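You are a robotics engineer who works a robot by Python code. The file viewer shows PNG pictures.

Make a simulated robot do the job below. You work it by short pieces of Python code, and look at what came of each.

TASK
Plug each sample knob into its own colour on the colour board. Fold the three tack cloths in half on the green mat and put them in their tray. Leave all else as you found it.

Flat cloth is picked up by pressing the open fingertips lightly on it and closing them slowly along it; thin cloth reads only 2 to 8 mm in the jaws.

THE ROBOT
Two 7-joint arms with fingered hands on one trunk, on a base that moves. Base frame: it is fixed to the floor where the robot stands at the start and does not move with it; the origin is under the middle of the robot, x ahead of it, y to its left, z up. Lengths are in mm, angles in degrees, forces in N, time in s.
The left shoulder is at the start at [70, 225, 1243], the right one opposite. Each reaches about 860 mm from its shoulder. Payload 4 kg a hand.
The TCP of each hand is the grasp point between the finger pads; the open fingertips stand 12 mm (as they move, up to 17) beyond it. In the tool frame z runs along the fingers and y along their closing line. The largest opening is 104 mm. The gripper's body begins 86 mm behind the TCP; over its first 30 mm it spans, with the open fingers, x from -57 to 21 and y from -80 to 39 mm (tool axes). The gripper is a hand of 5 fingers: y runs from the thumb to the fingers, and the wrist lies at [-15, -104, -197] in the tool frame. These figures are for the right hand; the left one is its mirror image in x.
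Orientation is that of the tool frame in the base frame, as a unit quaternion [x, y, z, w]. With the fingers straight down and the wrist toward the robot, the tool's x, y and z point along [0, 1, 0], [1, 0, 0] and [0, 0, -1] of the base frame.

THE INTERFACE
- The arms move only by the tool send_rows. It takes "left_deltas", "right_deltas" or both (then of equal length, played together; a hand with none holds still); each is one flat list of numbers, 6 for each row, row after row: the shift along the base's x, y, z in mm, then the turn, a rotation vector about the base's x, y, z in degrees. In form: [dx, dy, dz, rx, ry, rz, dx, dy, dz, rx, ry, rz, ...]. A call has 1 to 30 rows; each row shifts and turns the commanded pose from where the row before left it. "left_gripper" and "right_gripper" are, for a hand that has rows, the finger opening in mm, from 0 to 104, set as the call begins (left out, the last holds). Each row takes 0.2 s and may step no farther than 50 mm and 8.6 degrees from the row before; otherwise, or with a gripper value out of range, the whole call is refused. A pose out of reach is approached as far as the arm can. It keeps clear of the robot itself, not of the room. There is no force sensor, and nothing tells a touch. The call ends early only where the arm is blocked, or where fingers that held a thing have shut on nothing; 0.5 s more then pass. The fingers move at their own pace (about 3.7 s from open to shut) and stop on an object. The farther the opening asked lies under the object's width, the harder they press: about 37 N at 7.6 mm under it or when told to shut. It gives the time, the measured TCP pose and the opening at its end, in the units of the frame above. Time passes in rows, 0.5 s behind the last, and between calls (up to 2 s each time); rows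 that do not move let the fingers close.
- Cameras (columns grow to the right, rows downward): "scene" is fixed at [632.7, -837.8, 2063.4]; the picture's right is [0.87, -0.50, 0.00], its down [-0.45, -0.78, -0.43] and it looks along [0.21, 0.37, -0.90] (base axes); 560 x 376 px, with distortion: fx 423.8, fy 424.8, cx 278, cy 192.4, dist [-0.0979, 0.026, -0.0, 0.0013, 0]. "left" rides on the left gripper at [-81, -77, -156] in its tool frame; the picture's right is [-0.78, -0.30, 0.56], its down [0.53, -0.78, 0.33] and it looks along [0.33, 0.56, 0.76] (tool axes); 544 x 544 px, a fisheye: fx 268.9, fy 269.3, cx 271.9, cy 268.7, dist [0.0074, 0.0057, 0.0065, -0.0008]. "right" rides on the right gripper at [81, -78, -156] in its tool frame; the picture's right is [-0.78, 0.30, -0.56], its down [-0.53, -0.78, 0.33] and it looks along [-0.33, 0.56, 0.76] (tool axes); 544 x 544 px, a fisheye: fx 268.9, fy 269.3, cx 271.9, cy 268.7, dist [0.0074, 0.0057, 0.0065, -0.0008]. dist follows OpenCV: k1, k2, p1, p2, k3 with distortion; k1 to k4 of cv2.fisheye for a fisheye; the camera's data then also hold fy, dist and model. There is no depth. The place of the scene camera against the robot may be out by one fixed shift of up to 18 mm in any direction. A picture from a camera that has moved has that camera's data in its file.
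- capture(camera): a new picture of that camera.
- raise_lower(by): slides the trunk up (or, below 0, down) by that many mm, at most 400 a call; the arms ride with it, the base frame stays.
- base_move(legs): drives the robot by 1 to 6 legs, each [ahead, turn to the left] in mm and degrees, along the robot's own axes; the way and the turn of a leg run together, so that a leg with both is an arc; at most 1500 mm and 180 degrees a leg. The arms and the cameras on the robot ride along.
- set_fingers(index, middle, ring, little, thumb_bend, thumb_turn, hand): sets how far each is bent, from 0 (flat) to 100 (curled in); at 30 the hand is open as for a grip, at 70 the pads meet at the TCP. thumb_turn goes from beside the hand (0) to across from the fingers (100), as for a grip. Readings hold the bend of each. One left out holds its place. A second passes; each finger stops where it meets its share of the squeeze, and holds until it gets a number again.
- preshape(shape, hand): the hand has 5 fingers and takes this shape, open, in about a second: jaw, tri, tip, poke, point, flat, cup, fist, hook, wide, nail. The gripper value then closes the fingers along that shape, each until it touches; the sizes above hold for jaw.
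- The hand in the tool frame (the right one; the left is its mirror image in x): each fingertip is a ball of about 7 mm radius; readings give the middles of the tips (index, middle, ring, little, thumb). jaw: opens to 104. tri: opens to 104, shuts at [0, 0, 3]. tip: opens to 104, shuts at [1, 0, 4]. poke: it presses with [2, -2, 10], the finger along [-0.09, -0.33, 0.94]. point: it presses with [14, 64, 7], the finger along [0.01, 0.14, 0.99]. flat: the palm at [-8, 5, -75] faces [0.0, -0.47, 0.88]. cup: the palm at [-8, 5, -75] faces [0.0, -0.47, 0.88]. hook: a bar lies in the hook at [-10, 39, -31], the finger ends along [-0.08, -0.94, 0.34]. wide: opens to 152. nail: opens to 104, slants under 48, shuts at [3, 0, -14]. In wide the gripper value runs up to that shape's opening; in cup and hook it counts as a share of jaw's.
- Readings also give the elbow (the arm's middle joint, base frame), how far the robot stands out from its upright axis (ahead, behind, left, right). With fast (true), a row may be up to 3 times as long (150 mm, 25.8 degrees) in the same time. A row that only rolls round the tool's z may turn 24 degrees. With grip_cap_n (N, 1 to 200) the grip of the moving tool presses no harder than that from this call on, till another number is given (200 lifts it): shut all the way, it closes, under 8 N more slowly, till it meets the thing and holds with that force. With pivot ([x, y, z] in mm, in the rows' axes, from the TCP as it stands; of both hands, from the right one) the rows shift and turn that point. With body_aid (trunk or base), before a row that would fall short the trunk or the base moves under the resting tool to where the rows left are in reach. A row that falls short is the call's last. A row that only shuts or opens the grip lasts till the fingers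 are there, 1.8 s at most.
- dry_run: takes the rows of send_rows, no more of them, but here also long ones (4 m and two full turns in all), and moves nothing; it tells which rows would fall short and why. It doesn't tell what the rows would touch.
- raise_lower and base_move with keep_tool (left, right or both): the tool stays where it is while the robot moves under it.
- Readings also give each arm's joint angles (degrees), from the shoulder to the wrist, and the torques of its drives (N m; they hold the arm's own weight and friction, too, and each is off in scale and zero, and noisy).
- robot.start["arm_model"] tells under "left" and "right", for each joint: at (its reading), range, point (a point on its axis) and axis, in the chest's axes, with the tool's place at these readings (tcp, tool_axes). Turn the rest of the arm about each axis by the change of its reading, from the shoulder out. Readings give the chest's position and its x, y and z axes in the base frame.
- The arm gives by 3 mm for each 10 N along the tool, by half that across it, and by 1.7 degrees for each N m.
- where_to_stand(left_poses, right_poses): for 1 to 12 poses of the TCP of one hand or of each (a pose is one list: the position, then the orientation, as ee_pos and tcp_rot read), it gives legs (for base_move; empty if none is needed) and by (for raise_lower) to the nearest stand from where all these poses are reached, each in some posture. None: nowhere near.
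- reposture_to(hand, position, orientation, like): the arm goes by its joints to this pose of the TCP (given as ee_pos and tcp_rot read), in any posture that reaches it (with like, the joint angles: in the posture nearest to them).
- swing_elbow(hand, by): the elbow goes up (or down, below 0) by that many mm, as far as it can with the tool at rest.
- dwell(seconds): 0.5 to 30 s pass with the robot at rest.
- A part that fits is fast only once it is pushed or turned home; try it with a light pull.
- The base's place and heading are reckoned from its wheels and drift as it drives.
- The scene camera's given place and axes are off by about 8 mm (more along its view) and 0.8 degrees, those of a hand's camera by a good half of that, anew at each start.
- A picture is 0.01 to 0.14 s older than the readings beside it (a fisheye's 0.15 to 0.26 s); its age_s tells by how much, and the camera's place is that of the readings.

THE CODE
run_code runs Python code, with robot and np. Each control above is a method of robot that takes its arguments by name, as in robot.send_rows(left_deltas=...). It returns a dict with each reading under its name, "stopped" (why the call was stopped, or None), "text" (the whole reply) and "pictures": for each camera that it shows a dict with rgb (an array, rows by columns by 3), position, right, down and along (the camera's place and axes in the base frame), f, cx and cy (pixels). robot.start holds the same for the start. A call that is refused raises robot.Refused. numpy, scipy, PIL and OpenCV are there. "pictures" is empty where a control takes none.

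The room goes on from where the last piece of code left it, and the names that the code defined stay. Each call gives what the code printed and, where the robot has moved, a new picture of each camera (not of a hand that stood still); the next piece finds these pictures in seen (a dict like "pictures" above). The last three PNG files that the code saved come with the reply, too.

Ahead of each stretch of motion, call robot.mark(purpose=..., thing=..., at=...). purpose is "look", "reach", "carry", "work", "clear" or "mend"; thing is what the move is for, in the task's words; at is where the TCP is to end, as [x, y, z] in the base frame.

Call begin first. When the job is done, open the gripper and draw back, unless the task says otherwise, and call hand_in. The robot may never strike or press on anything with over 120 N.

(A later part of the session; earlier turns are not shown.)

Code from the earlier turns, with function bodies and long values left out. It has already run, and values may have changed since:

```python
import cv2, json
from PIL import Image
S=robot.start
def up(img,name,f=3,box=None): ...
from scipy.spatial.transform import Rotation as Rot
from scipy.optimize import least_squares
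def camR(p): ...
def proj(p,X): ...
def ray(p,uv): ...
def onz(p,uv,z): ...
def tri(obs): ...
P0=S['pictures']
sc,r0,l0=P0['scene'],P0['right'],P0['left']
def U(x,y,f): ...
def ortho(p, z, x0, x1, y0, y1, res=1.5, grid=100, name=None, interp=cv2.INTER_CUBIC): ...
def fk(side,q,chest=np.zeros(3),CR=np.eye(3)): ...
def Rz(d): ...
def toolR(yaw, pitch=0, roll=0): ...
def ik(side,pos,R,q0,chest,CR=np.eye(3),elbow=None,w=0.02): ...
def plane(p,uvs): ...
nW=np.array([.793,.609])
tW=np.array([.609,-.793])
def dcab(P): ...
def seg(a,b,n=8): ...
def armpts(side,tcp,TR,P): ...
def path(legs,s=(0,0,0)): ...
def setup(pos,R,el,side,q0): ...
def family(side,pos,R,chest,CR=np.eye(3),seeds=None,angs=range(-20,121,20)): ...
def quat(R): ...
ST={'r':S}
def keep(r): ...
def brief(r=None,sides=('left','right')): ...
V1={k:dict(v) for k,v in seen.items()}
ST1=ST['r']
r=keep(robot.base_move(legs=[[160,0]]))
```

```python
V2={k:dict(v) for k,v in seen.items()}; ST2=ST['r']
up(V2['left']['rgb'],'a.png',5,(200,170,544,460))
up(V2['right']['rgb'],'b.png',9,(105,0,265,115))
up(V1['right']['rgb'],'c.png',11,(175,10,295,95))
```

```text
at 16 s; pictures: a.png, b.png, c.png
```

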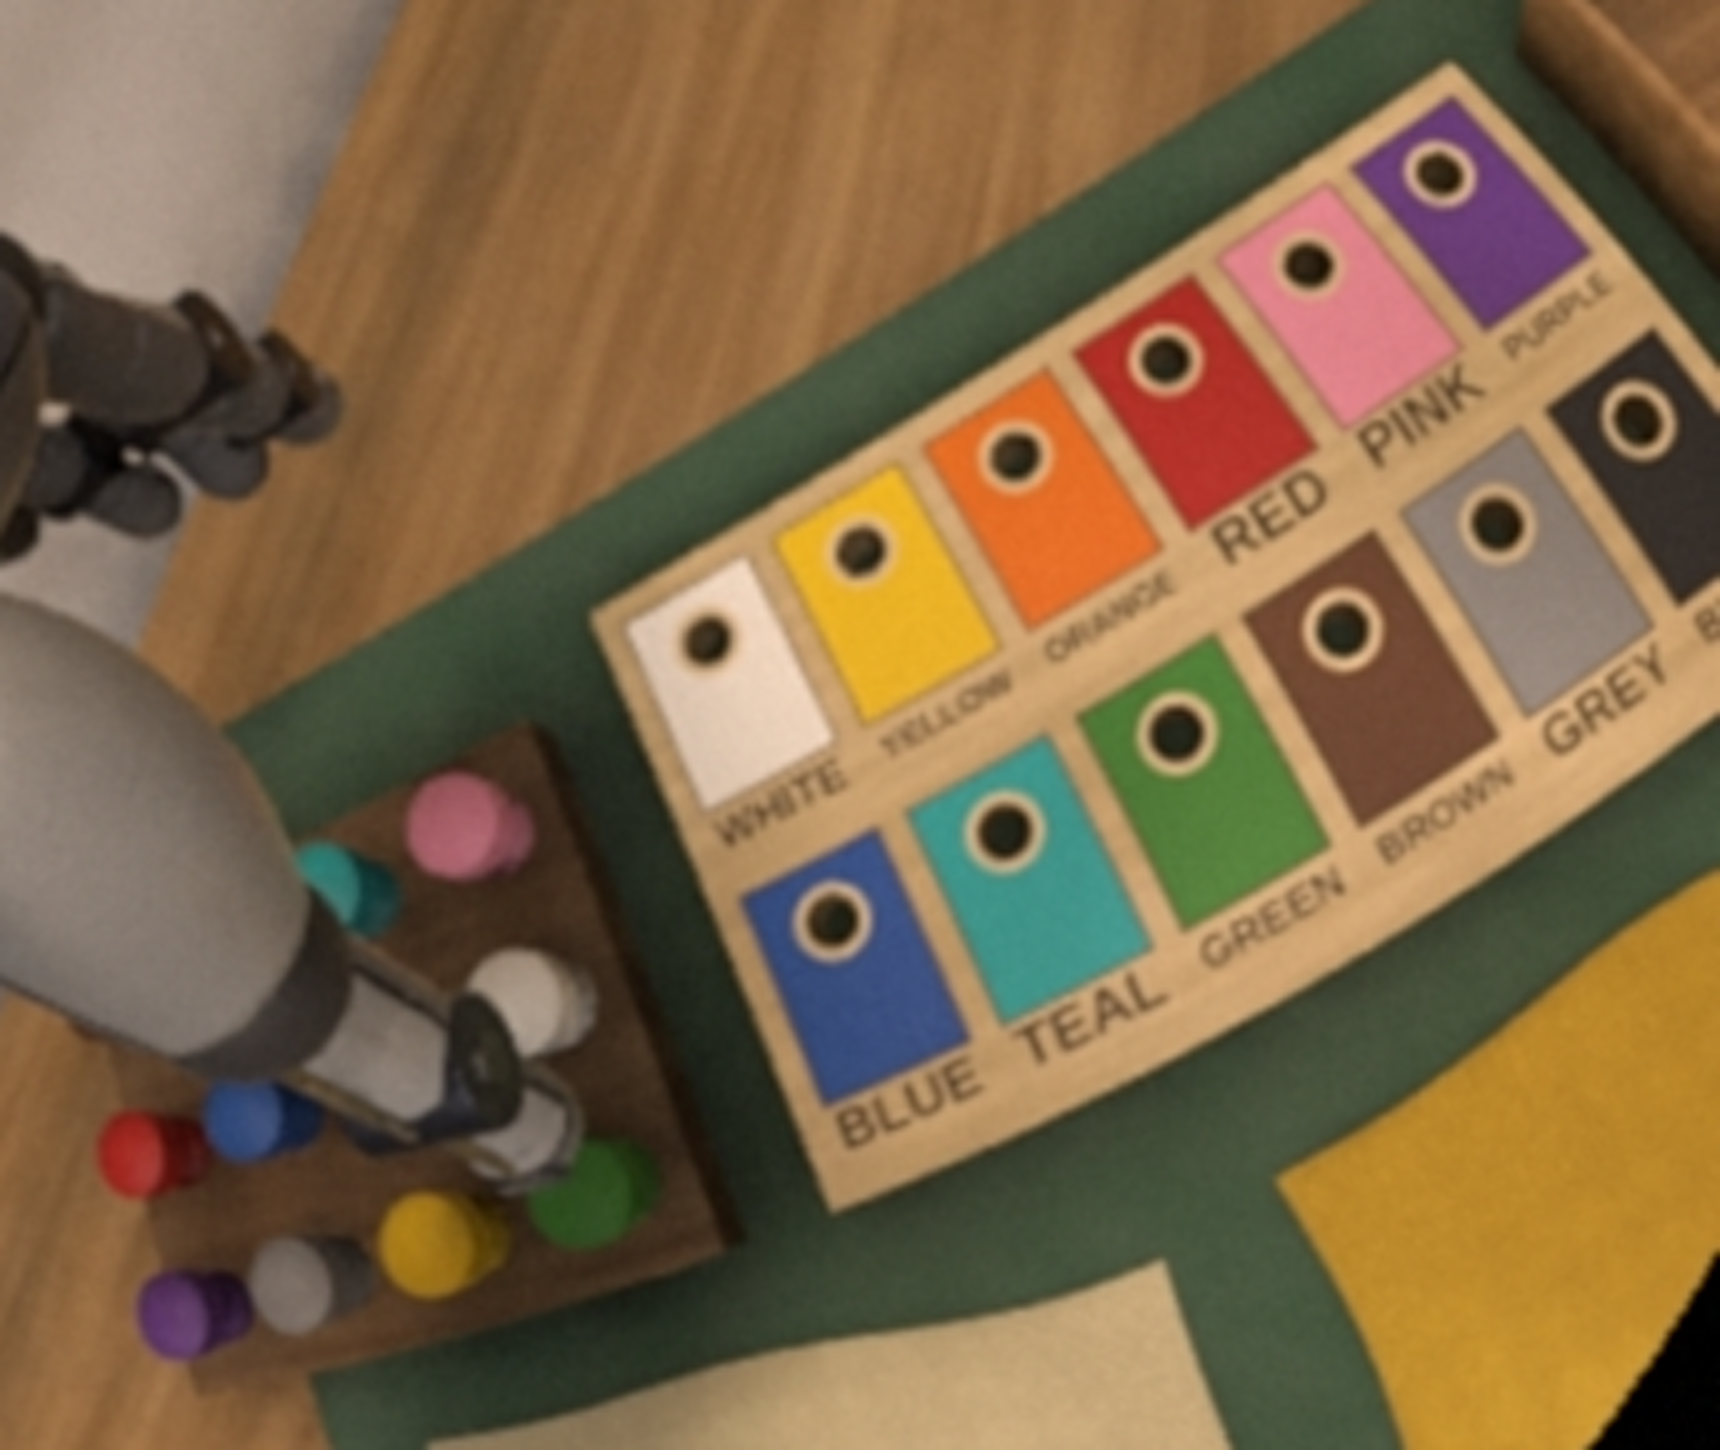

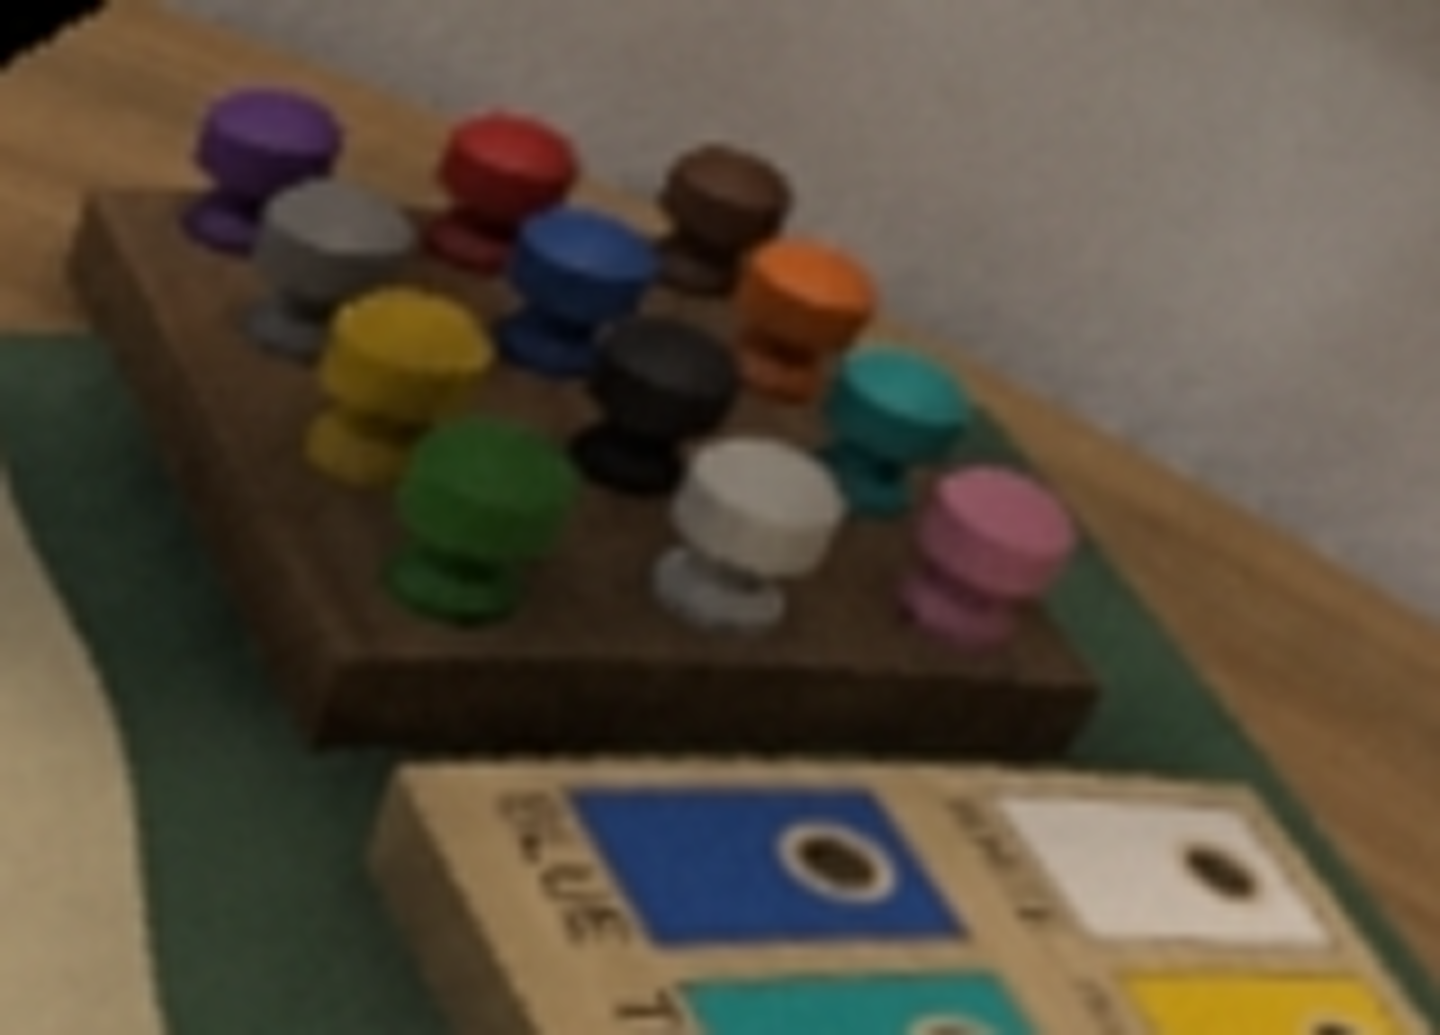

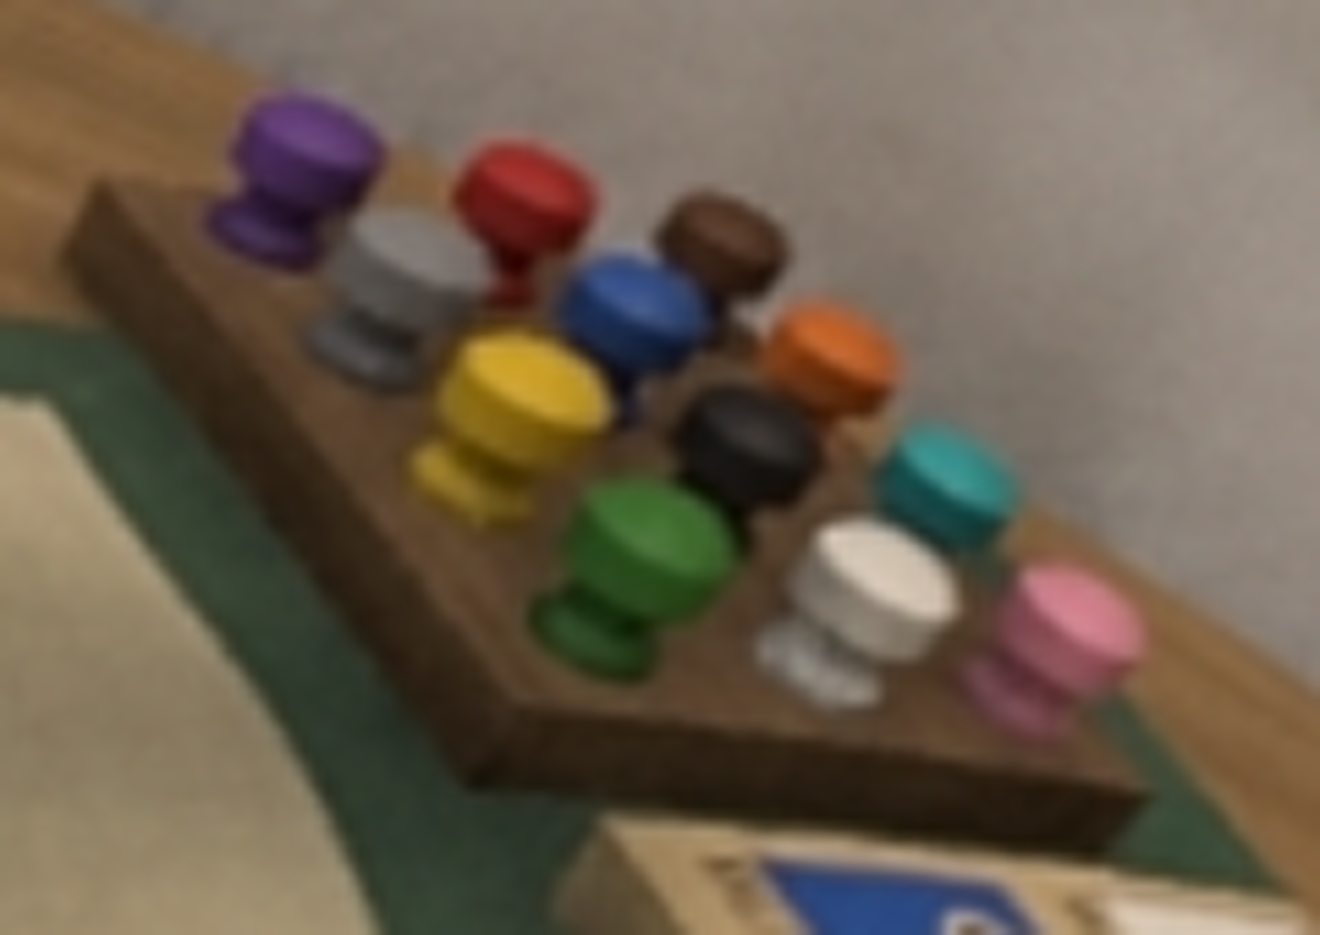

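```python
from scipy import ndimage as ndi
HN=['white','yellow','orange','red','pink','purple','blue','teal','green','brown','grey','black']
def sample(p,W):
    uv=proj(p,W); g=p['rgb'].astype(float)
    return np.stack([ndi.map_coordinates(g[...,c],[uv[:,1],uv[:,0]],order=1,mode='nearest') for c in range(3)],1),uv
def find_hole(p,X,search=7):
    # dark disc inside a light ring; returns centre on plane z=X[2], radius, quality
    X=np.array(X,float); uv=proj(p,X)[0]
    if np.hypot(uv[0]-272,uv[1]-272)>315 and p['model']=='fisheye' or min(uv)<8 or uv[0]>p['rgb'].shape[1]-8 or uv[1]>p['rgb'].shape[0]-8: return None
    g=np.arange(-search-12,search+12.01,.5); XX,YY=np.meshgrid(g,g,indexing='ij')
    I=sample(p,np.stack([X[0]+XX.ravel(),X[1]+YY.ravel(),np.full(XX.size,X[2])],1))[0].mean(1).reshape(XX.shape)
    k=np.arange(-12,12.01,.5); rr_=np.hypot(*np.meshgrid(k,k)); K=((rr_>7.2)&(rr_<9.5))*1.;K/=K.sum(); D=(rr_<5)*1.;K-=D/D.sum()
    C=cv2.matchTemplate(I.astype(np.float32),K.astype(np.float32),cv2.TM_CCORR)
    i,j=np.unravel_index(C.argmax(),C.shape); c=X+[i*.5-search,j*.5-search,0]
    if C.max()<25: return None
    an=np.radians(np.arange(0,360,10)); rs=np.arange(3,9.6,.1)
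    for it in range(3):
        W=c+np.stack([np.outer(np.cos(an),rs),np.outer(np.sin(an),rs),np.zeros((36,len(rs)))],-1)
        v=sample(p,W.reshape(-1,3))[0].mean(1).reshape(36,-1)
        dv=ndi.gaussian_filter1d(v,4,axis=1,order=1); dv=np.maximum(dv-0.4*dv.max(1,keepdims=True),0)
        e=(dv*rs).sum(1)/(dv.sum(1)+1e-9)
        s=least_squares(lambda a:a[0]*np.cos(an)+a[1]*np.sin(an)+a[2]-e,[0,0,6.5],loss='soft_l1',f_scale=.2)
        c=c+[s.x[0],s.x[1],0]
    return c,s.x[2],np.std(s.fun),C.max()
def grid(b): # x0,y0,z,yaw,pitch along row,pitch between rows
    return np.array([np.r_[np.array(b[:2])+Rz(b[3])[:2,:2]@[-b[5]*(i//6),-b[4]*(i%6)],b[2]] for i in range(12)])
print(tri([(V2['left'],U(833,919,5)+[200,170]),(V2['right'],U(837,862,9)+[105,0])]))
print(tri([(V2['left'],U(707,641,5)+[200,170]),(V2['right'],U(1220,871,9)+[105,0])]))
B0=[1125,-320,835,-7.8,52.5,91]
for nm,p in(('L1',V1['left']),('R1',V1['right']),('L2',V2['left']),('R2',V2['right'])):
    print(nm)
    for n,X in zip(HN,grid(B0)):
        h=find_hole(p,X,14)
        if h: print('  ',n,h[0],np.round(h[1:],2))
```

```text
(array([1027.8, -312.5,  845.1]), [array([-0.6,  1.7]), array([1.4, 0.7])])
(array([1116.1, -324. ,  844.9]), [array([-0.5,  1.7]), array([1.3, 0.6])])
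L1
   white [1127.6 -325.   835. ] [ 7.   0.1 88.4]
   yellow [1120.2 -377.4  835. ] [ 6.7  0.1 78.3]
   orange [1112.8 -429.6  835. ] [ 6.6  0.2 75.1]
   red [1105.8 -482.   835. ] [ 6.5  0.2 74.8]
   pink [1098.3 -534.2  835. ] [ 6.9  0.1 86.5]
   purple [1091.  -586.8  835. ] [ 6.6  0.2 77.8]
   blue [1036.8 -312.5  835. ] [ 6.7  0.1 86.2]
   teal [1029.6 -364.8  835. ] [ 6.9  0.1 90.3]
   green [1022.2 -417.1  835. ] [ 6.8  0.1 92.3]
   brown [1014.8 -469.3  835. ] [ 6.8  0.1 89.3]
   grey [1007.6 -521.6  835. ] [ 6.9  0.1 99.1]
   black [1000.2 -574.   835. ] [ 6.7  0.2 92.1]
R1
   white [1130.3 -315.5  835. ] [ 6.7  0.3 60.3]
   yellow [1122.5 -367.9  835. ] [ 6.4  0.3 47.8]
   orange [1114.7 -419.8  835. ] [ 6.1  0.4 51.6]
   red [1107.1 -472.2  835. ] [ 5.9  0.6 36. ]
   pink [1099.  -523.1  835. ] [ 6.5  0.4 51.2]
   purple [1091.2 -575.8  835. ] [ 6.2  0.5 40. ]
   blue [1040.8 -302.6  835. ] [ 6.4  0.6 50.1]
   teal [1033.4 -354.8  835. ] [ 6.5  0.5 56.8]
   green [1025.5 -406.9  835. ] [ 6.2  0.6 50.9]
   brown [1018.3 -458.9  835. ] [ 6.1  0.6 42.7]
   grey [1010.2 -511.4  835. ] [ 6.3  0.3 58.1]
   black [1002.7 -563.5  835. ] [ 6.1  0.6 47.5]
L2
   white [1122.1 -324.7  835. ] [ 7.3  0.1 98.3]
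   yellow [1114.7 -377.1  835. ] [ 7.2  0.1 93.8]
   orange [1107.3 -429.7  835. ] [ 7.1  0.1 99.2]
   red [1099.9 -482.2  835. ] [  7.    0.1 101.7]
   pink [1092.4 -534.8  835. ] [  7.1   0.1 106.3]
   purple [1085.  -587.2  835. ] [  7.    0.1 107.4]
   blue [1031.  -312.1  835. ] [  7.2   0.1 101.8]
   teal [1023.6 -364.5  835. ] [  7.2   0.1 107.9]
   green [1016.2 -416.9  835. ] [  7.2   0.1 107.5]
   brown [1008.8 -469.4  835. ] [  7.2   0.1 111.7]
   grey [1001.4 -521.8  835. ] [  7.2   0.1 104. ]
   black [ 993.9 -574.2  835. ] [  7.1   0.1 103.2]
R2
   white [1129.1 -313.3  835. ] [ 7.2  0.3 66.3]
   yellow [1121.2 -365.7  835. ] [ 6.9  0.3 64.4]
   orange [1113.6 -418.6  835. ] [ 6.9  0.4 61.7]
   red [1106.  -471.1  835. ] [ 6.5  0.3 64.1]
   pink [1098.1 -523.7  835. ] [ 7.   0.3 69.7]
   purple [1090.4 -575.4  835. ] [ 6.5  0.2 56.1]
   blue [1038.6 -299.9  835. ] [ 6.9  0.4 63.7]
   teal [1030.8 -353.1  835. ] [ 7.   0.2 67.2]
   green [1023.2 -405.9  835. ] [ 7.1  0.3 74.8]
   brown [1015.4 -458.7  835. ] [ 7.1  0.2 68.3]
   grey [1007.6 -511.1  835. ] [ 7.   0.2 81.3]
   black [1000.  -563.4  835. ] [ 6.7  2.  40.5]
at 16 s; pictures: none, as the robot has not moved
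```

```python
VIEWS=[]
def pose(r,s): return np.array(r[s+'_ee_pos'],float),Rot.from_quat(r[s+'_tcp_rot']).as_matrix()
def holes_in(p,G,search=7,maxres=.45):
    o={}
    for i,X in enumerate(G):
        h=find_hole(p,X,search)
        if h and h[2]<maxres and 5.8<h[1]<7.8 and h[3]>45: o[i]=proj(p,h[0])[0]
    return o
def addview(p,side,stand,G=None,search=7,tag=''):
    v=dict(p=p,side=side,stand=stand,holes=holes_in(p,grid(B0) if G is None else G,search),tag=tag); VIEWS.append(v); return v
for p,s,st in((V1['left'],'left',1),(V1['right'],'right',1),(V2['left'],'left',2),(V2['right'],'right',2)):
    print(len(addview(p,s,st,search=14)['holes']))
for n,uv in dict(green=(585,1195),yellow=(430,1245),grey=(292,1285),purple=(175,1315),white=(517,1000),blue=(243,1115),red=(137,1155),pink=(455,825)).items():
    print(n,onz(V2['left'],U(*uv,5)+[200,170],868)[0])
# nominal mounts, tool frame
for s in('left','right'):
    for Vv,st in((P0,S),(V1,ST1),(V2,ST2)):
        t,R=pose(st,s); p=Vv[s]; print(s,R.T@(p['position']-t),np.round(camR(p)@R,4).ravel()*100)
for s in ('left','right'):
    p=V2[s]; t,R=pose(ST2,s); im=cv2.resize(p['rgb'],None,fx=6,fy=6,interpolation=cv2.INTER_CUBIC)
    for f in ST2[s+'_fingertips']:
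        X=t+R@np.array(f); uv=proj(p,X)[0]; rp=7/np.linalg.norm(X-p['position'])*269
        cv2.circle(im,tuple(((uv+.5)*6-.5).round().astype(int)),int(rp*6),(0,255,0),1)
    Image.fromarray(im[200*6:420*6,180*6:360*6]).save(s+'.png')
```

```text
12
5
12
11
green [ 996.7 -224.7  868. ]
yellow [1004.3 -175.   868. ]
grey [1011.6 -125.   868. ]
purple [1018.7  -76.5  868. ]
white [1053.7 -232.4  868. ]
blue [1066.8 -132.   868. ]
red [1072.9  -85.2  868. ]
pink [1108.  -239.3  868. ]
left [ -81.2  -77.3 -156. ] [-77.6 -29.7  55.6  53.5 -77.7  33.1  33.4  55.5  76.2]
left [ -81.2  -77.6 -155.8] [-77.7 -29.5  55.7  53.3 -77.7  33.3  33.5  55.6  76.1]
left [ -80.9  -77.5 -155.9] [-77.6 -29.8  55.6  53.6 -77.6  33.2  33.3  55.5  76.2]
right [  81.4  -78.  -155.3] [-77.6  29.5 -55.7 -53.4 -77.7  33.3 -33.4  55.6  76.1]
right [  81.7  -77.7 -155.2] [-77.6  29.7 -55.6 -53.5 -77.7  33.2 -33.4  55.5  76.2]
right [  81.7  -77.8 -155.2] [-77.6  29.6 -55.7 -53.5 -77.6  33.3 -33.4  55.6  76.1]
at 16 s; pictures: left.png, right.png
```

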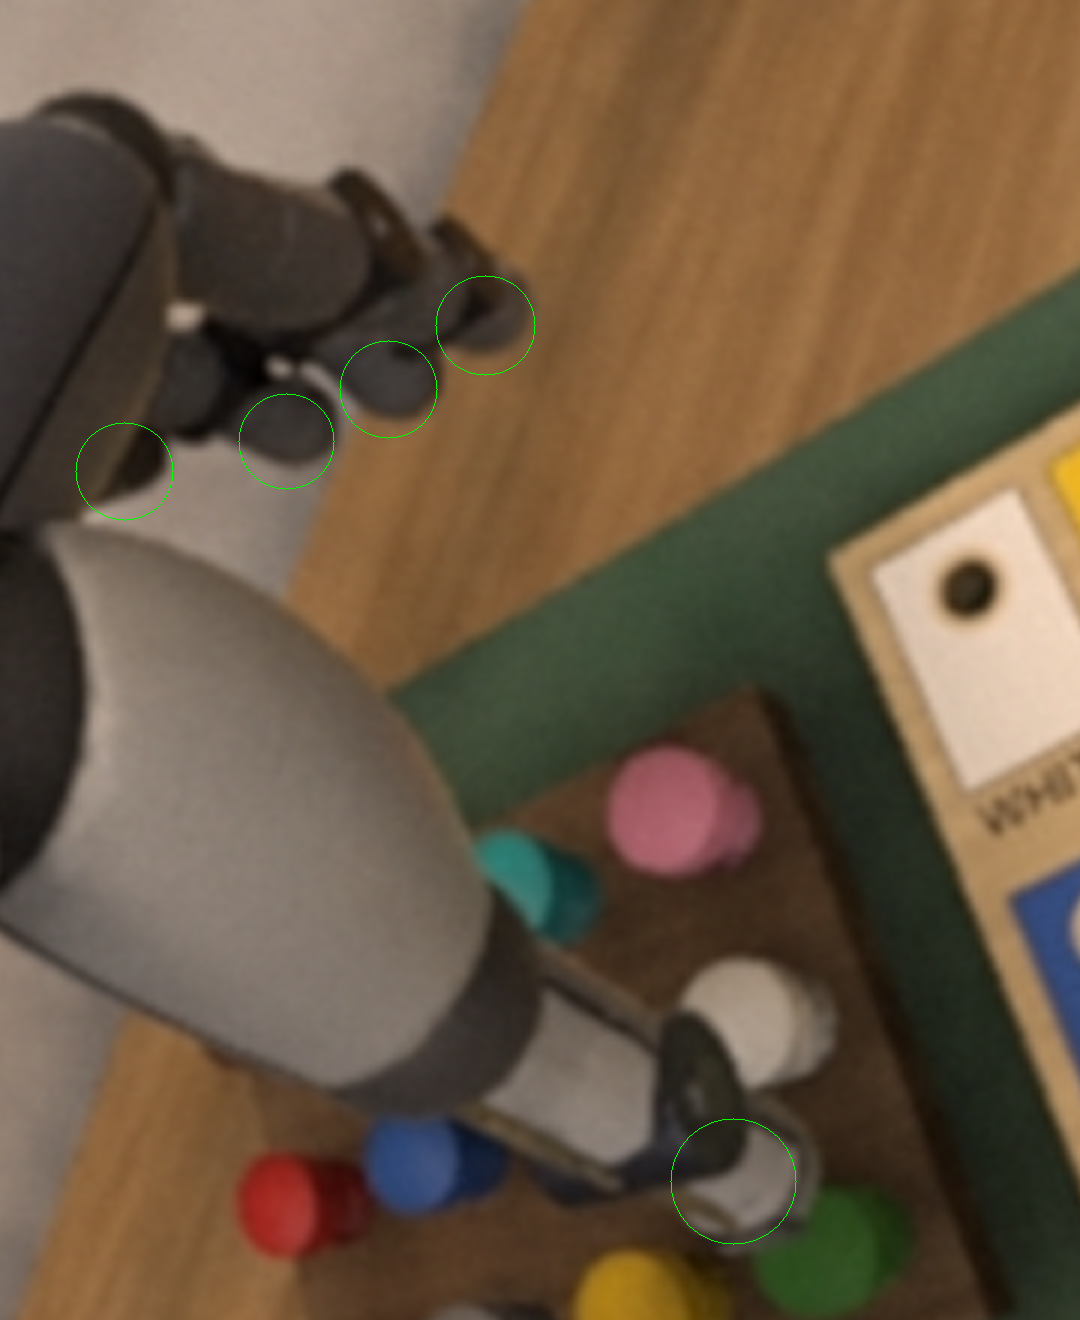

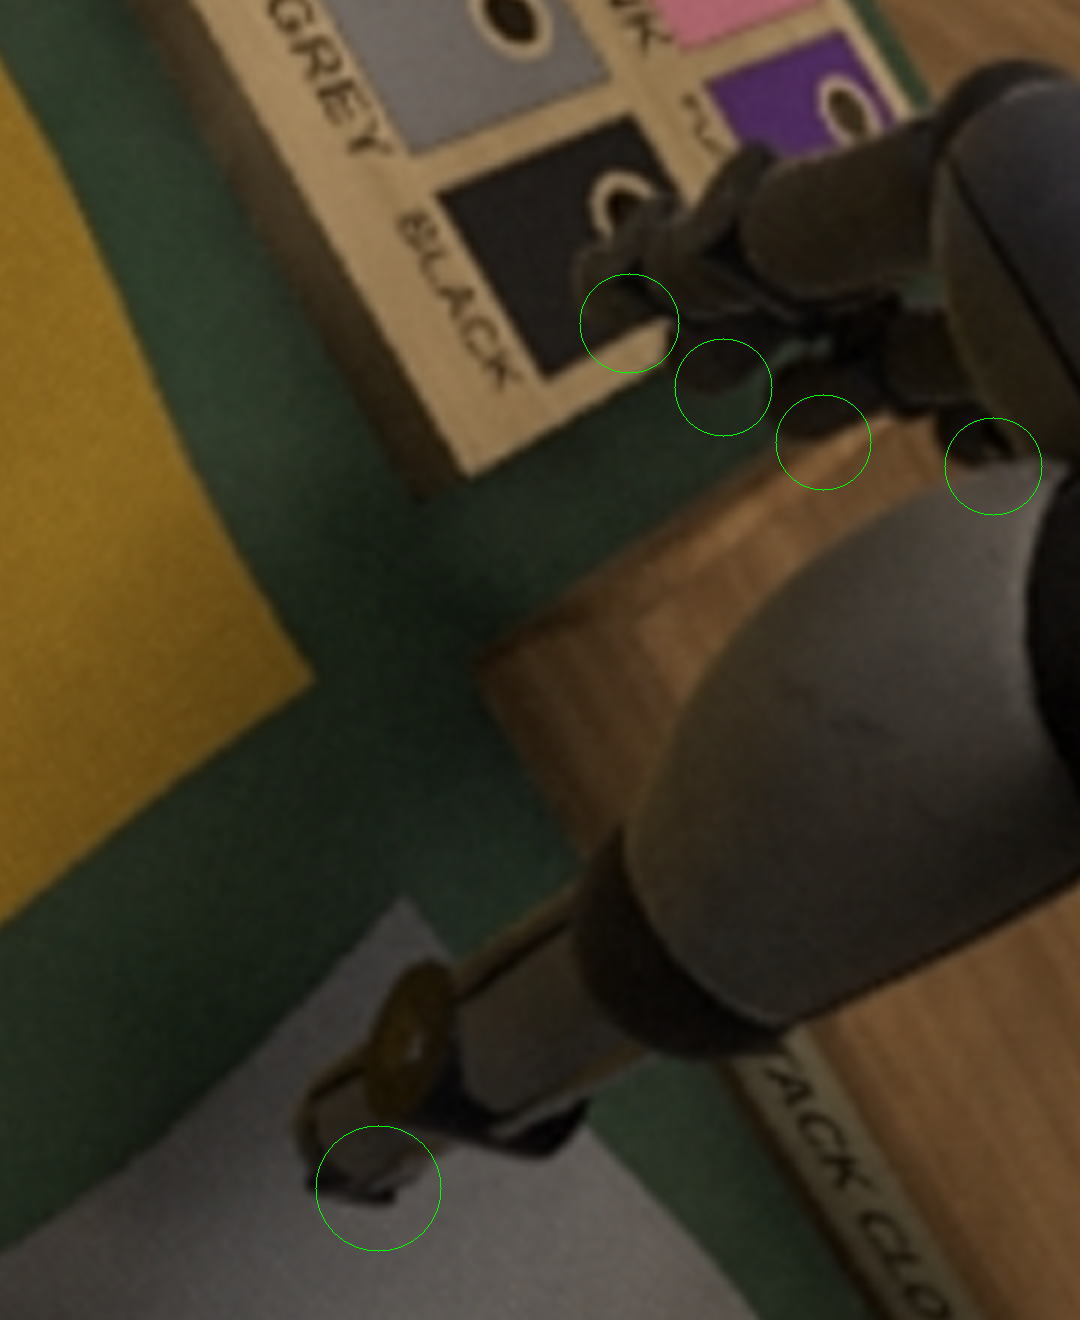

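```python
from scipy.spatial.transform import Slerp
CMD={}
def sync(sides=('left','right')):
    for s in sides: CMD[s]=pose(ST['r'],s)
def plan(start,wps,n=None,v=40,w=7,corner=25):
    # rounded polyline through waypoints with eased speed; returns list of poses
    Ps=[start[0]]+[np.array(a[0],float) for a in wps]; Rs=[start[1]]
    for a in wps: Rs.append(a[1] if a[1] is not None else Rs[-1])
    Q=Rot.from_matrix(np.array(Rs)); Ps=np.array(Ps)
    L=np.maximum(np.maximum(np.linalg.norm(np.diff(Ps,axis=0),axis=1),np.degrees((Q[1:]*Q[:-1].inv()).magnitude())*v/w),1e-6)
    s=np.r_[0,np.cumsum(L)]
    if n is None: n=max(1,int(np.ceil(s[-1]/v*1.3)))
    u=np.arange(1,n+1)/n; e=0.45*u+0.55*(3*u*u-2*u**3); ss=np.clip(e*s[-1],0,s[-1])
    out=[]; sl=Slerp(s,Q)
    for x in ss:
        h=min(corner,x,s[-1]-x); xs=np.linspace(x-h,x+h,9)
        out.append((np.array([np.interp(xs,s,Ps[:,k]).mean() for k in range(3)]),sl(x).as_matrix()))
    return out
def rows_of(start,poses):
    o=[];p,R=start
    for p2,R2 in poses:
        o+=list(p2-p)+list(np.degrees(Rot.from_matrix(R2@R.T).as_rotvec())); p,R=p2,R2
    return [float(round(x,3)) for x in o]
def send(left=None,right=None,lg=None,rg=None,dry=False,**kw):
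    a={}
    if left is not None: a['left_deltas']=rows_of(CMD['left'],left)
    if right is not None: a['right_deltas']=rows_of(CMD['right'],right)
    if dry: return robot.dry_run(**a)['text']
    if lg is not None: a['left_gripper']=float(lg)
    if rg is not None: a['right_gripper']=float(rg)
    r=keep(robot.send_rows(**a,**kw))
    if left is not None: CMD['left']=left[-1]
    if right is not None: CMD['right']=right[-1]
    if r['stopped']: print('STOPPED',r['stopped']); sync([s for s,x in(('left',left),('right',right)) if x is not None])
    return r
def move(left=None,right=None,v=40,n=None,corner=25,hold=0,**kw):
    if n is None: n=max(len(plan(CMD[s],w,v=v)) for s,w in(('left',left),('right',right)) if w)
    pl_=plan(CMD['left'],left,n,v=v,corner=corner) if left else None; pr_=plan(CMD['right'],right,n,v=v,corner=corner) if right else None
    if hold:
        if pl_: pl_+=[pl_[-1]]*hold
        if pr_: pr_+=[pr_[-1]]*hold
    return send(pl_,pr_,**kw)
sync()
RK=toolR(-8)
robot.mark(purpose='reach',thing='green sample knob',at=[997,-225,925])
r=keep(robot.preshape(shape='tri',hand='left')); print(r['left_fingertips'],r['left_bend'],r['left_gripper_width'])
r=move(left=[([997,-228,925],RK)],lg=46,v=25)
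brief(); print(r['left_fingertips'],r['left_bend'],r['pictures'].keys())
```

```text
[[-8.8, 57.7, 3.7], [9.2, 59.2, 4.1], [24.5, -7.1, -52.9], [35.2, -9.7, -56.2], [0.4, -58.5, 2.0]] [31.0, 30.0, 93.0, 93.0, 30.0, 97.0] 101.9
STOPPED stopped in row 9 (left hand): the arm was blocked; the commanded pose is now the measured one
t 20.3 stopped stopped in row 9 (left hand): the arm was blocked; the commanded pose is now the measured one base [445.1, -407.8, -6.6] chest [447.1, -407.2, 1243.2]
  left [1011.2, -246.1, 944.9] [0.757, 0.653, 0.008, 0.016] w 45.4 el [706.0, 2.0, 1030.0] q [29.4, 41.4, -31.7, 115.4, 29.2, -82.2, 38.9]
  right [846.4, -604.8, 924.1] [0.55, 0.835, 0.001, -0.001] w 103.7 el [523.0, -706.0, 922.0] q [3.8, 11.7, -8.3, 132.8, 23.2, -97.1, -7.5]
[[-9.3, 30.4, 3.7], [8.1, 29.7, 4.6], [25.4, -6.7, -55.5], [36.8, -8.3, -62.0], [0.2, -31.6, 3.2]] [53.0, 53.0, 95.0, 96.0, 53.0, 100.0] dict_keys([])
at 20 s; pictures: scene, left
```

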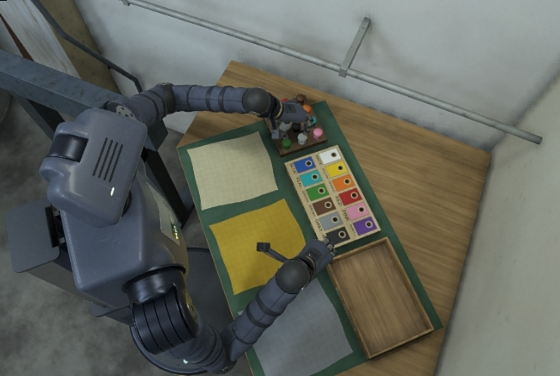

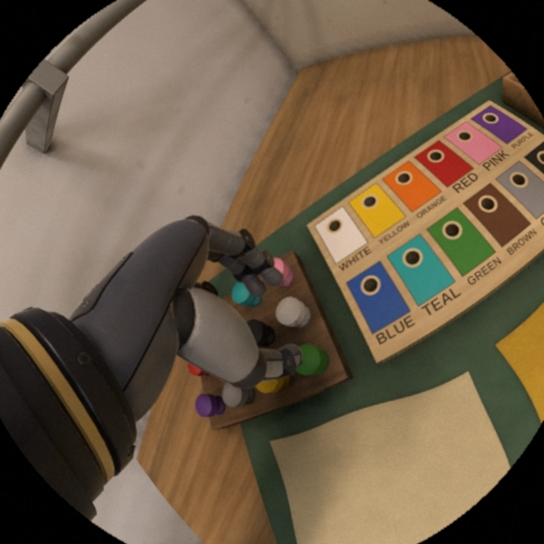

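```python
V3={k:dict(v) for k,v in seen.items()}; ST3=ST['r']
a=cv2.resize(sc['rgb'][0:280,0:230],None,fx=3.5,fy=3.5,interpolation=cv2.INTER_CUBIC); b=cv2.resize(V3['scene']['rgb'][0:280,0:230],None,fx=3.5,fy=3.5,interpolation=cv2.INTER_CUBIC)
Image.fromarray(np.hstack([a,b])).save('a.png')
for k in('c1FL','c1FR','blue hole','white hole','green hole'):
    print(k,tri(pts_[k][1:]) if 'pts_' in globals() else '')
print(tri([(r0,U(683,381,2.5)),(l0,U(1046,142,2.5))]),tri([(r0,U(484,311,2.5)),(l0,U(947,287,2.5))]))
print(onz(r0,U(265,426,2.5),818),onz(V1['left'],[[287,509]],818),onz(r0,U(484,311,2.5),818),onz(V2['left'],[[286,458]],818))
def chest_of(r): return np.array(r['chest position']),np.array(r['chest axes']).T
def swivel(side,P,CR):
    sx=1 if side=='right' else -1
    u=P[5]-P[1];u/=np.linalg.norm(u); dn=np.array([0,0,-1.]);dn-=u*(dn@u);dn/=np.linalg.norm(dn); o=np.cross(dn,u)
    if (o@(CR@np.array([0,-sx,0])))<0:o=-o
    e=P[3]-P[1]; return np.degrees(np.arctan2(e@o,e@dn))
for st in(ST2,ST3):
    c,CR=chest_of(st); t,T,P,A=fk('left',st['left_joint angles'],c,CR); print(t,P[3],swivel('left',P,CR),st['left_joint torques'])
def simrows(side,q,poses,c,CR,W=np.ones(7)):
    q=np.array(q,float); out=[]
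    for p,R in poses:
        for it in range(12):
            t,T,P,A=fk(side,q,c,CR); J=np.r_[np.cross(A,t-P).T,A.T*300]
            e=np.r_[p-t,Rot.from_matrix(R@T.T).as_rotvec()*300]*(0.4 if it<7 else 1)
            q+=np.degrees((J/W).T@np.linalg.solve((J/W)@J.T+25*np.eye(6),e))
        out.append(q.copy())
    return out
c,CR=chest_of(ST2)
qs=simrows('left',ST2['left_joint angles'],plan(pose(ST2,'left'),[pose(ST3,'left')],9),c,CR); print(qs[-1],fk('left',qs[-1],c,CR)[2][3])
```

```text
c1FL 
c1FR 
blue hole 
white hole 
green hole 
(array([1032. , -296. ,  846.2]), [array([ 0.5, -0.6]), array([0.4, 0.7])]) (array([ 955.2, -102.1,  827.3]), [array([ 0.2, -0.2]), array([0.2, 0.3])])
[[720.6 -46.9 818. ]] [[707.9 -57.5 818. ]] [[965.6 -99.  818. ]] [[ 949.8 -113.8  818. ]]
[1048.2 -308.3 1047.8] [ 796.3  -73.6 1070. ] 44.28861375983194 [19.26, 1.43, 4.24, 2.28, -0.34, 0.85, -0.47]
[1010.7 -245.7  944.6] [ 705.9    1.  1030.2] 51.2345085051086 [14.3, 5.23, 4.66, 3.02, -0.23, 0.93, -0.5]
[ 30.2  41.3 -32.6 114.8  29.4 -81.9  39.2] [ 706.3    1.8 1031.8]
at 20 s; pictures: a.png
```

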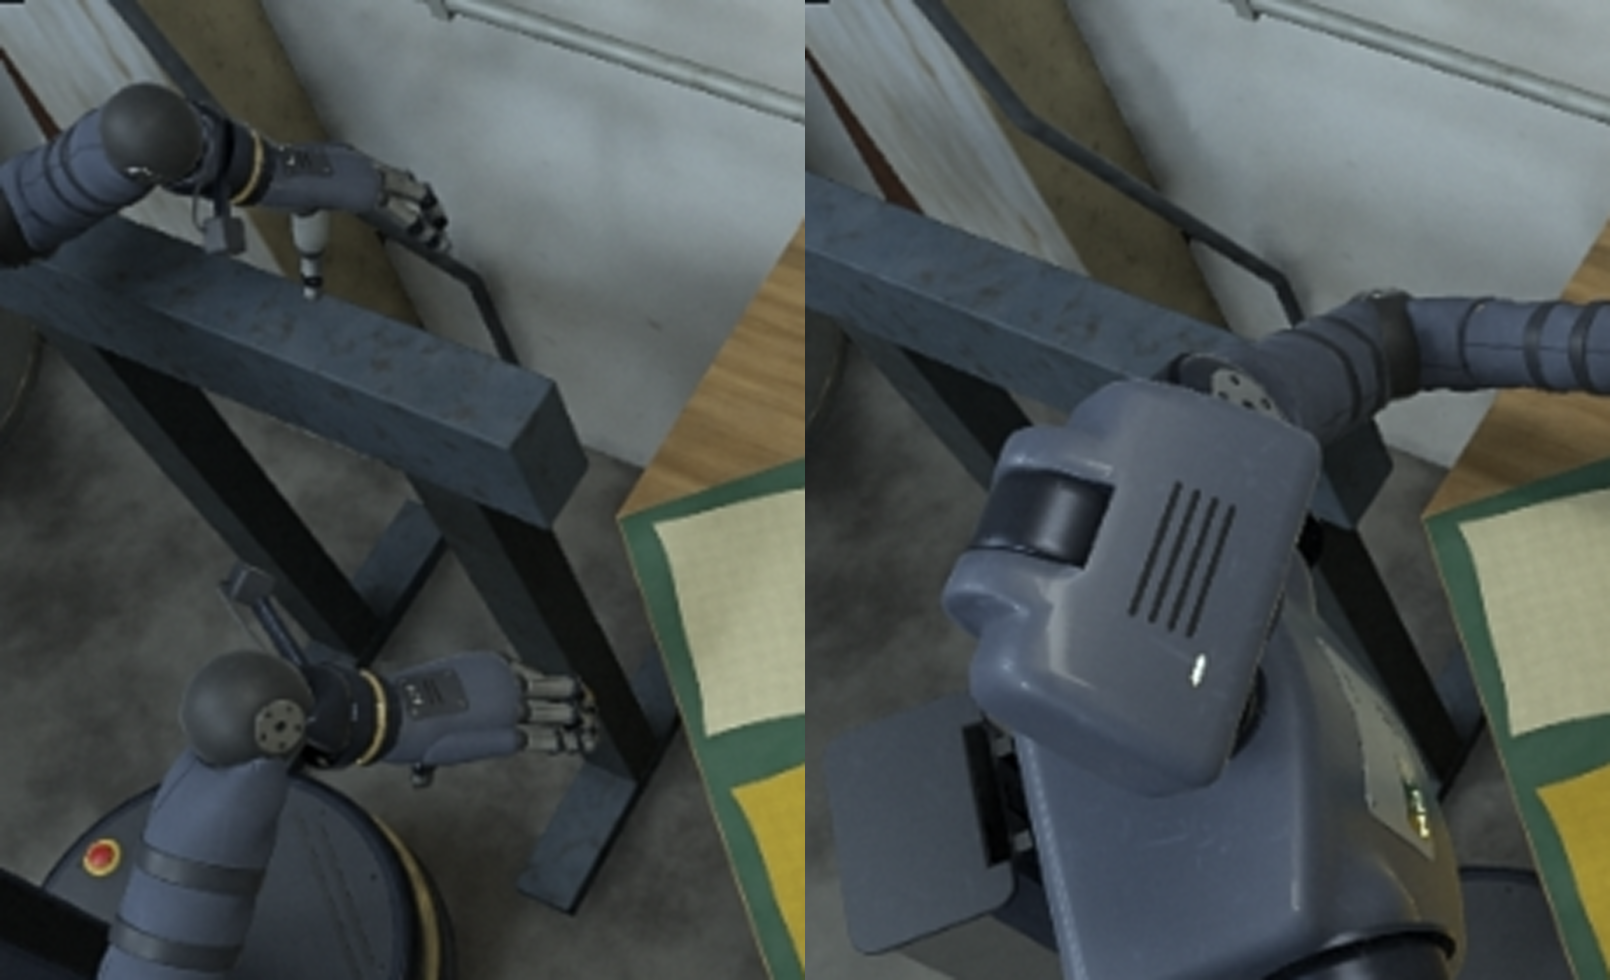

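```python
OB=dict(tre=np.array([643,-11.]),treTop=982,pipeN=795,pipeZ=1153,cab=np.array([494,-857.]),table=818)
def dtre(P):
    Q=P[:,:2]-OB['tre']; a=np.maximum(np.abs(Q@nW)-40,0); b=np.maximum(Q@tW,0); c=np.maximum(P[:,2]-OB['treTop'],0)
    return np.sqrt(a*a+b*b+c*c)
def dpipe(P): return np.hypot(P[:,:2]@nW-OB['pipeN'],P[:,2]-OB['pipeZ'])-12
CAB=OB['cab']
def body(side,q,c,CR):
    tcp,TR,P,A=fk(side,q,c,CR); sx=1 if side=='right' else -1
    pts=[];rad=[]
    for a,b,r0_,r1_ in((P[1],P[3],60,62),(P[3],P[5],55,42),(P[5],tcp+TR@np.array([-15*sx,10,-70]),42,42)):
        pts+=list(seg(a,b,12)); rad+=list(np.linspace(r0_,r1_,12))
    for v,r in(([85,-82,-166],26),([50,-95,-180],12),([0,45,0],10),([0,-45,0],10),([-20,50,-50],32)):
        pts.append(tcp+TR@(np.array(v)*[sx,1,1]));rad.append(r)
    return np.array(pts),np.array(rad),P
def clear(side,q,c,CR):
    p,r,P=body(side,q,c,CR)
    return dict(tre=(dtre(p)-r).min(),pipe=(dpipe(p)-r).min(),cab=(dcab(p)-r).min(),wall=min((962-p[:,:2]@nW-r).min(),(1430-p[:,:2]@tW-r).min()),table=(p[:36,2]-r[:36]).min()-OB['table'])
def fmt(d): return ' '.join(f'{k} {v:.0f}' for k,v in d.items())
c,CR=chest_of(ST3); print('now',fmt(clear('left',ST3['left_joint angles'],c,CR)))
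KN=dict(green=(0,0),yellow=(0,1),grey=(0,2),purple=(0,3),white=(1,0),black=(1,1),blue=(1,2),red=(1,3),pink=(2,0),teal=(2,1),orange=(2,2),brown=(2,3))
KP={k:np.r_[np.array([997,-225])+Rz(-8)[:2,:2]@[56*i,50*j],868] for k,(i,j) in KN.items()}
seedL=[[30,20,-10,100,10,-70,20]]
for nm,pos in [(k,KP[k]+[0,0,dz]) for k in('green','purple','red','brown') for dz in(-5,25)]+[('h'+HN[i],grid(B0)[i]+[0,0,25]) for i in(0,5,6,11)]:
    print(nm,pos)
    for an,q,el in family('left',pos,RK,c,CR,seedL,angs=(0,15,30,70,85)): print('    ',an,el,fmt(clear('left',q,c,CR)))
```

```text
now tre -3 pipe 128 cab 607 wall 230 table 150
green [ 997. -225.  863.]
     0 [ 617.7 -192.5  921.5] tre 95 pipe 168 cab 607 wall 227 table 41
     15 [ 622.3 -127.6  929.1] tre 31 pipe 168 cab 607 wall 227 table 49
     30 [634.6 -67.2 951.3] tre -23 pipe 168 cab 607 wall 227 table 71
     70 [ 696.3   42.6 1068. ] tre 31 pipe 159 cab 607 wall 227 table 73
     85 [ 725.9   56.5 1124.6] tre 96 pipe 113 cab 607 wall 227 table 73
green [ 997. -225.  893.]
     0 [ 632.4 -192.7  925.2] tre 96 pipe 152 cab 607 wall 227 table 45
     15 [ 636.6 -126.5  933.3] tre 33 pipe 152 cab 607 wall 227 table 53
     30 [647.5 -64.8 956.7] tre -17 pipe 152 cab 607 wall 227 table 77
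     70 [ 702.1   47.2 1079.7] tre 44 pipe 148 cab 607 wall 227 table 103
     85 [ 728.1   61.4 1139.3] tre 111 pipe 107 cab 607 wall 227 table 103
purple [1017.9  -76.5  863. ]
     0 [ 651.6 -149.5  934.2] tre 59 pipe 80 cab 607 wall 120 table 54
     15 [633.  -92.2 941.4] tre -1 pipe 80 cab 607 wall 120 table 61
     30 [621.8 -36.4 962.5] tre -55 pipe 80 cab 607 wall 120 table 73
     70 [ 632.1   77.3 1073.3] tre 29 pipe 80 cab 607 wall 120 table 73
     85 [ 650.2   98.4 1127.1] tre 87 pipe 80 cab 607 wall 120 table 73
purple [1017.9  -76.5  893. ]
     0 [ 663.3 -145.   939.2] tre 59 pipe 61 cab 607 wall 120 table 59
     15 [643.8 -86.5 946.8] tre -1 pipe 61 cab 607 wall 120 table 67
     30 [631. -30. 969.] tre -54 pipe 61 cab 607 wall 120 table 89
     70 [ 634.7   83.7 1085.4] tre 42 pipe 61 cab 607 wall 120 table 103
     85 [ 650.   104.  1141.9] tre 102 pipe 61 cab 607 wall 120 table 103
red [1073.3  -84.3  863. ]
     0 [ 694.  -143.4  953.5] tre 70 pipe 55 cab 607 wall 81 table 73
     15 [680.1 -91.2 960.1] tre 24 pipe 55 cab 607 wall 81 table 73
     30 [672.3 -40.8 979.4] tre -20 pipe 55 cab 607 wall 81 table 73
     70 [ 683.6   59.1 1080.6] tre 43 pipe 55 cab 607 wall 81 table 73
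     85 [ 699.    76.4 1129.7] tre 97 pipe 55 cab 607 wall 81 table 73
red [1073.3  -84.3  893. ]
     0 [ 703.5 -140.3  959.2] tre 72 pipe 31 cab 607 wall 81 table 79
     15 [688.9 -86.7 966.2] tre 26 pipe 31 cab 607 wall 81 table 86
     30 [679.8 -35.4 986.4] tre -20 pipe 31 cab 607 wall 81 table 103
     70 [ 685.5   65.5 1092.8] tre 56 pipe 31 cab 607 wall 81 table 103
     85 [ 698.6   82.5 1144.4] tre 111 pipe 31 cab 607 wall 81 table 103
brown [1128.8  -92.   863. ]
     0 [ 737.1 -139.9  981.1] tre 91 pipe 41 cab 607 wall 42 table 73
     15 [727.3 -95.  986.8] tre 56 pipe 41 cab 607 wall 42 table 73
     30 [ 722.1  -52.2 1003.4] tre 22 pipe 41 cab 607 wall 42 table 73
     70 [ 732.8   31.3 1090.5] tre 62 pipe 41 cab 607 wall 42 table 73
     85 [ 745.1   45.  1132.7] tre 107 pipe 36 cab 607 wall 42 table 73
brown [1128.8  -92.   893. ]
     0 [ 744.2 -138.   986.9] tre 95 pipe 11 cab 607 wall 42 table 103
     15 [733.7 -91.4 993. ] tre 58 pipe 11 cab 607 wall 42 table 103
     30 [ 727.5  -47.2 1010.6] tre 23 pipe 11 cab 607 wall 42 table 103
     70 [ 733.8   38.4 1102.7] tre 75 pipe 11 cab 607 wall 42 table 103
     85 [ 744.3   52.  1147.4] tre 120 pipe 11 cab 607 wall 42 table 103
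hwhite [1125. -320.  860.]
     0 [ 730.4 -230.3  974. ] tre 146 pipe 133 cab 600 wall 183 table 70
     15 [ 742.2 -184.2  979.9] tre 122 pipe 133 cab 607 wall 183 table 70
     30 [ 757.5 -142.1  997. ] tre 106 pipe 133 cab 607 wall 183 table 70
     70 [ 807.1  -69.8 1086.9] tre 125 pipe 133 cab 607 wall 183 table 70
     85 [ 825.5  -62.8 1130.6] tre 158 pipe 106 cab 607 wall 183 table 70
hpurple [1089.4 -580.1  860. ]
     15 [ 765.4 -334.4 1044.9] tre 221 pipe 291 cab 497 wall 253 table 70
     30 [ 784.8 -315.7 1055.4] tre 218 pipe 291 cab 497 wall 253 table 70
     70 [ 829.4 -288.9 1110.4] tre 228 pipe 242 cab 497 wall 253 table 70
     85 [ 840.2 -289.4 1137.2] tre 236 pipe 231 cab 497 wall 253 table 70
hblue [1034.8 -307.6  860. ]
     0 [ 655.2 -216.6  933.6] tre 117 pipe 187 cab 598 wall 247 table 54
     15 [ 671.5 -158.7  940.7] tre 73 pipe 187 cab 607 wall 247 table 61
     30 [ 693.1 -106.1  961.8] tre 42 pipe 187 cab 607 wall 247 table 70
     70 [ 765.2  -17.5 1071.9] tre 69 pipe 141 cab 607 wall 247 table 70
     85 [ 792.4  -10.  1125.5] tre 124 pipe 101 cab 607 wall 247 table 70
hblack [ 999.2 -567.7  860. ]
     0 [ 683.  -328.7  977.2] tre 198 pipe 341 cab 433 wall 318 table 70
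     15 [ 717.1 -296.8  983. ] tre 185 pipe 341 cab 433 wall 318 table 70
     30 [ 752.  -270.1  999.8] tre 180 pipe 320 cab 433 wall 318 table 70
     70 [ 831.1 -236.5 1088. ] tre 207 pipe 213 cab 433 wall 318 table 70
     85 [ 849.8 -240.4 1131. ] tre 224 pipe 194 cab 433 wall 318 table 70
at 20 s; pictures: none, as the robot has not moved
```

```python
for an,q,el in family('left',*pose(ST3,'left'),c,CR,seedL,angs=(70,75,80,85)):
    qs=simrows('left',q,plan(pose(ST3,'left'),[([997,-225,863],RK)],6),c,CR); P=fk('left',qs[-1],c,CR)[2]
    print(an,el,q,'->',round(swivel('left',P,CR)),P[3],fmt(clear('left',qs[-1],c,CR)))
robot.mark(purpose='mend',thing='left elbow lifted clear of the trestle',at=ST3['left_ee_pos'])
r=keep(robot.swing_elbow(hand='left',by=135)); brief(); print(r['left_joint torques'],r['text'][:200])
```

```text
70 [ 729.1   41.  1100.8] [ 44.7  52.7 -53.7 115.3  35.6 -73.3  52.9] -> 74 [ 704.    47.9 1082.8] tre 48 pipe 145 cab 607 wall 227 table 73
75 [ 735.5   47.5 1121.4] [ 50.6  54.9 -61.3 115.3  37.  -70.8  56.6] -> 79 [ 713.8   52.9 1101.5] tre 70 pipe 129 cab 607 wall 227 table 73
80 [ 741.9   52.  1142.5] [ 57.2  56.6 -69.6 115.3  38.2 -68.1  60.3] -> 84 [ 723.7   56.1 1120.5] tre 91 pipe 116 cab 607 wall 227 table 73
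85 [ 748.3   54.6 1164. ] [ 64.4  57.8 -78.6 115.3  39.2 -65.4  63.9] -> 89 [ 733.7   57.3 1139.7] tre 112 pipe 105 cab 607 wall 227 table 73
t 21.9 stopped None base [445.1, -407.8, -6.6] chest [446.7, -406.0, 1242.8]
  left [1011.2, -245.5, 945.6] [0.756, 0.654, 0.009, 0.017] w 45.4 el [749.0, 56.0, 1166.0] q [65.3, 57.8, -79.4, 115.4, 39.3, -65.4, 64.3]
  right [846.1, -604.0, 924.5] [0.55, 0.835, 0.001, -0.001] w 103.7 el [524.0, -706.0, 921.0] q [3.9, 11.7, -8.3, 132.8, 23.3, -97.2, -7.5]
[15.41, 2.28, 6.28, 0.31, -0.33, 0.36, -0.54] t: 21.9
left_ee_pos: [1011.2, -245.5, 945.6]
left_tcp_rot: [0.756, 0.654, 0.009, 0.017]
left_gripper_width: 45.4
left_shape: tri
left_bend: [53.0, 53.0, 95.0, 96.0, 53.0, 100.0]
left_fingertips: [[-9.
at 22 s; pictures: scene
```

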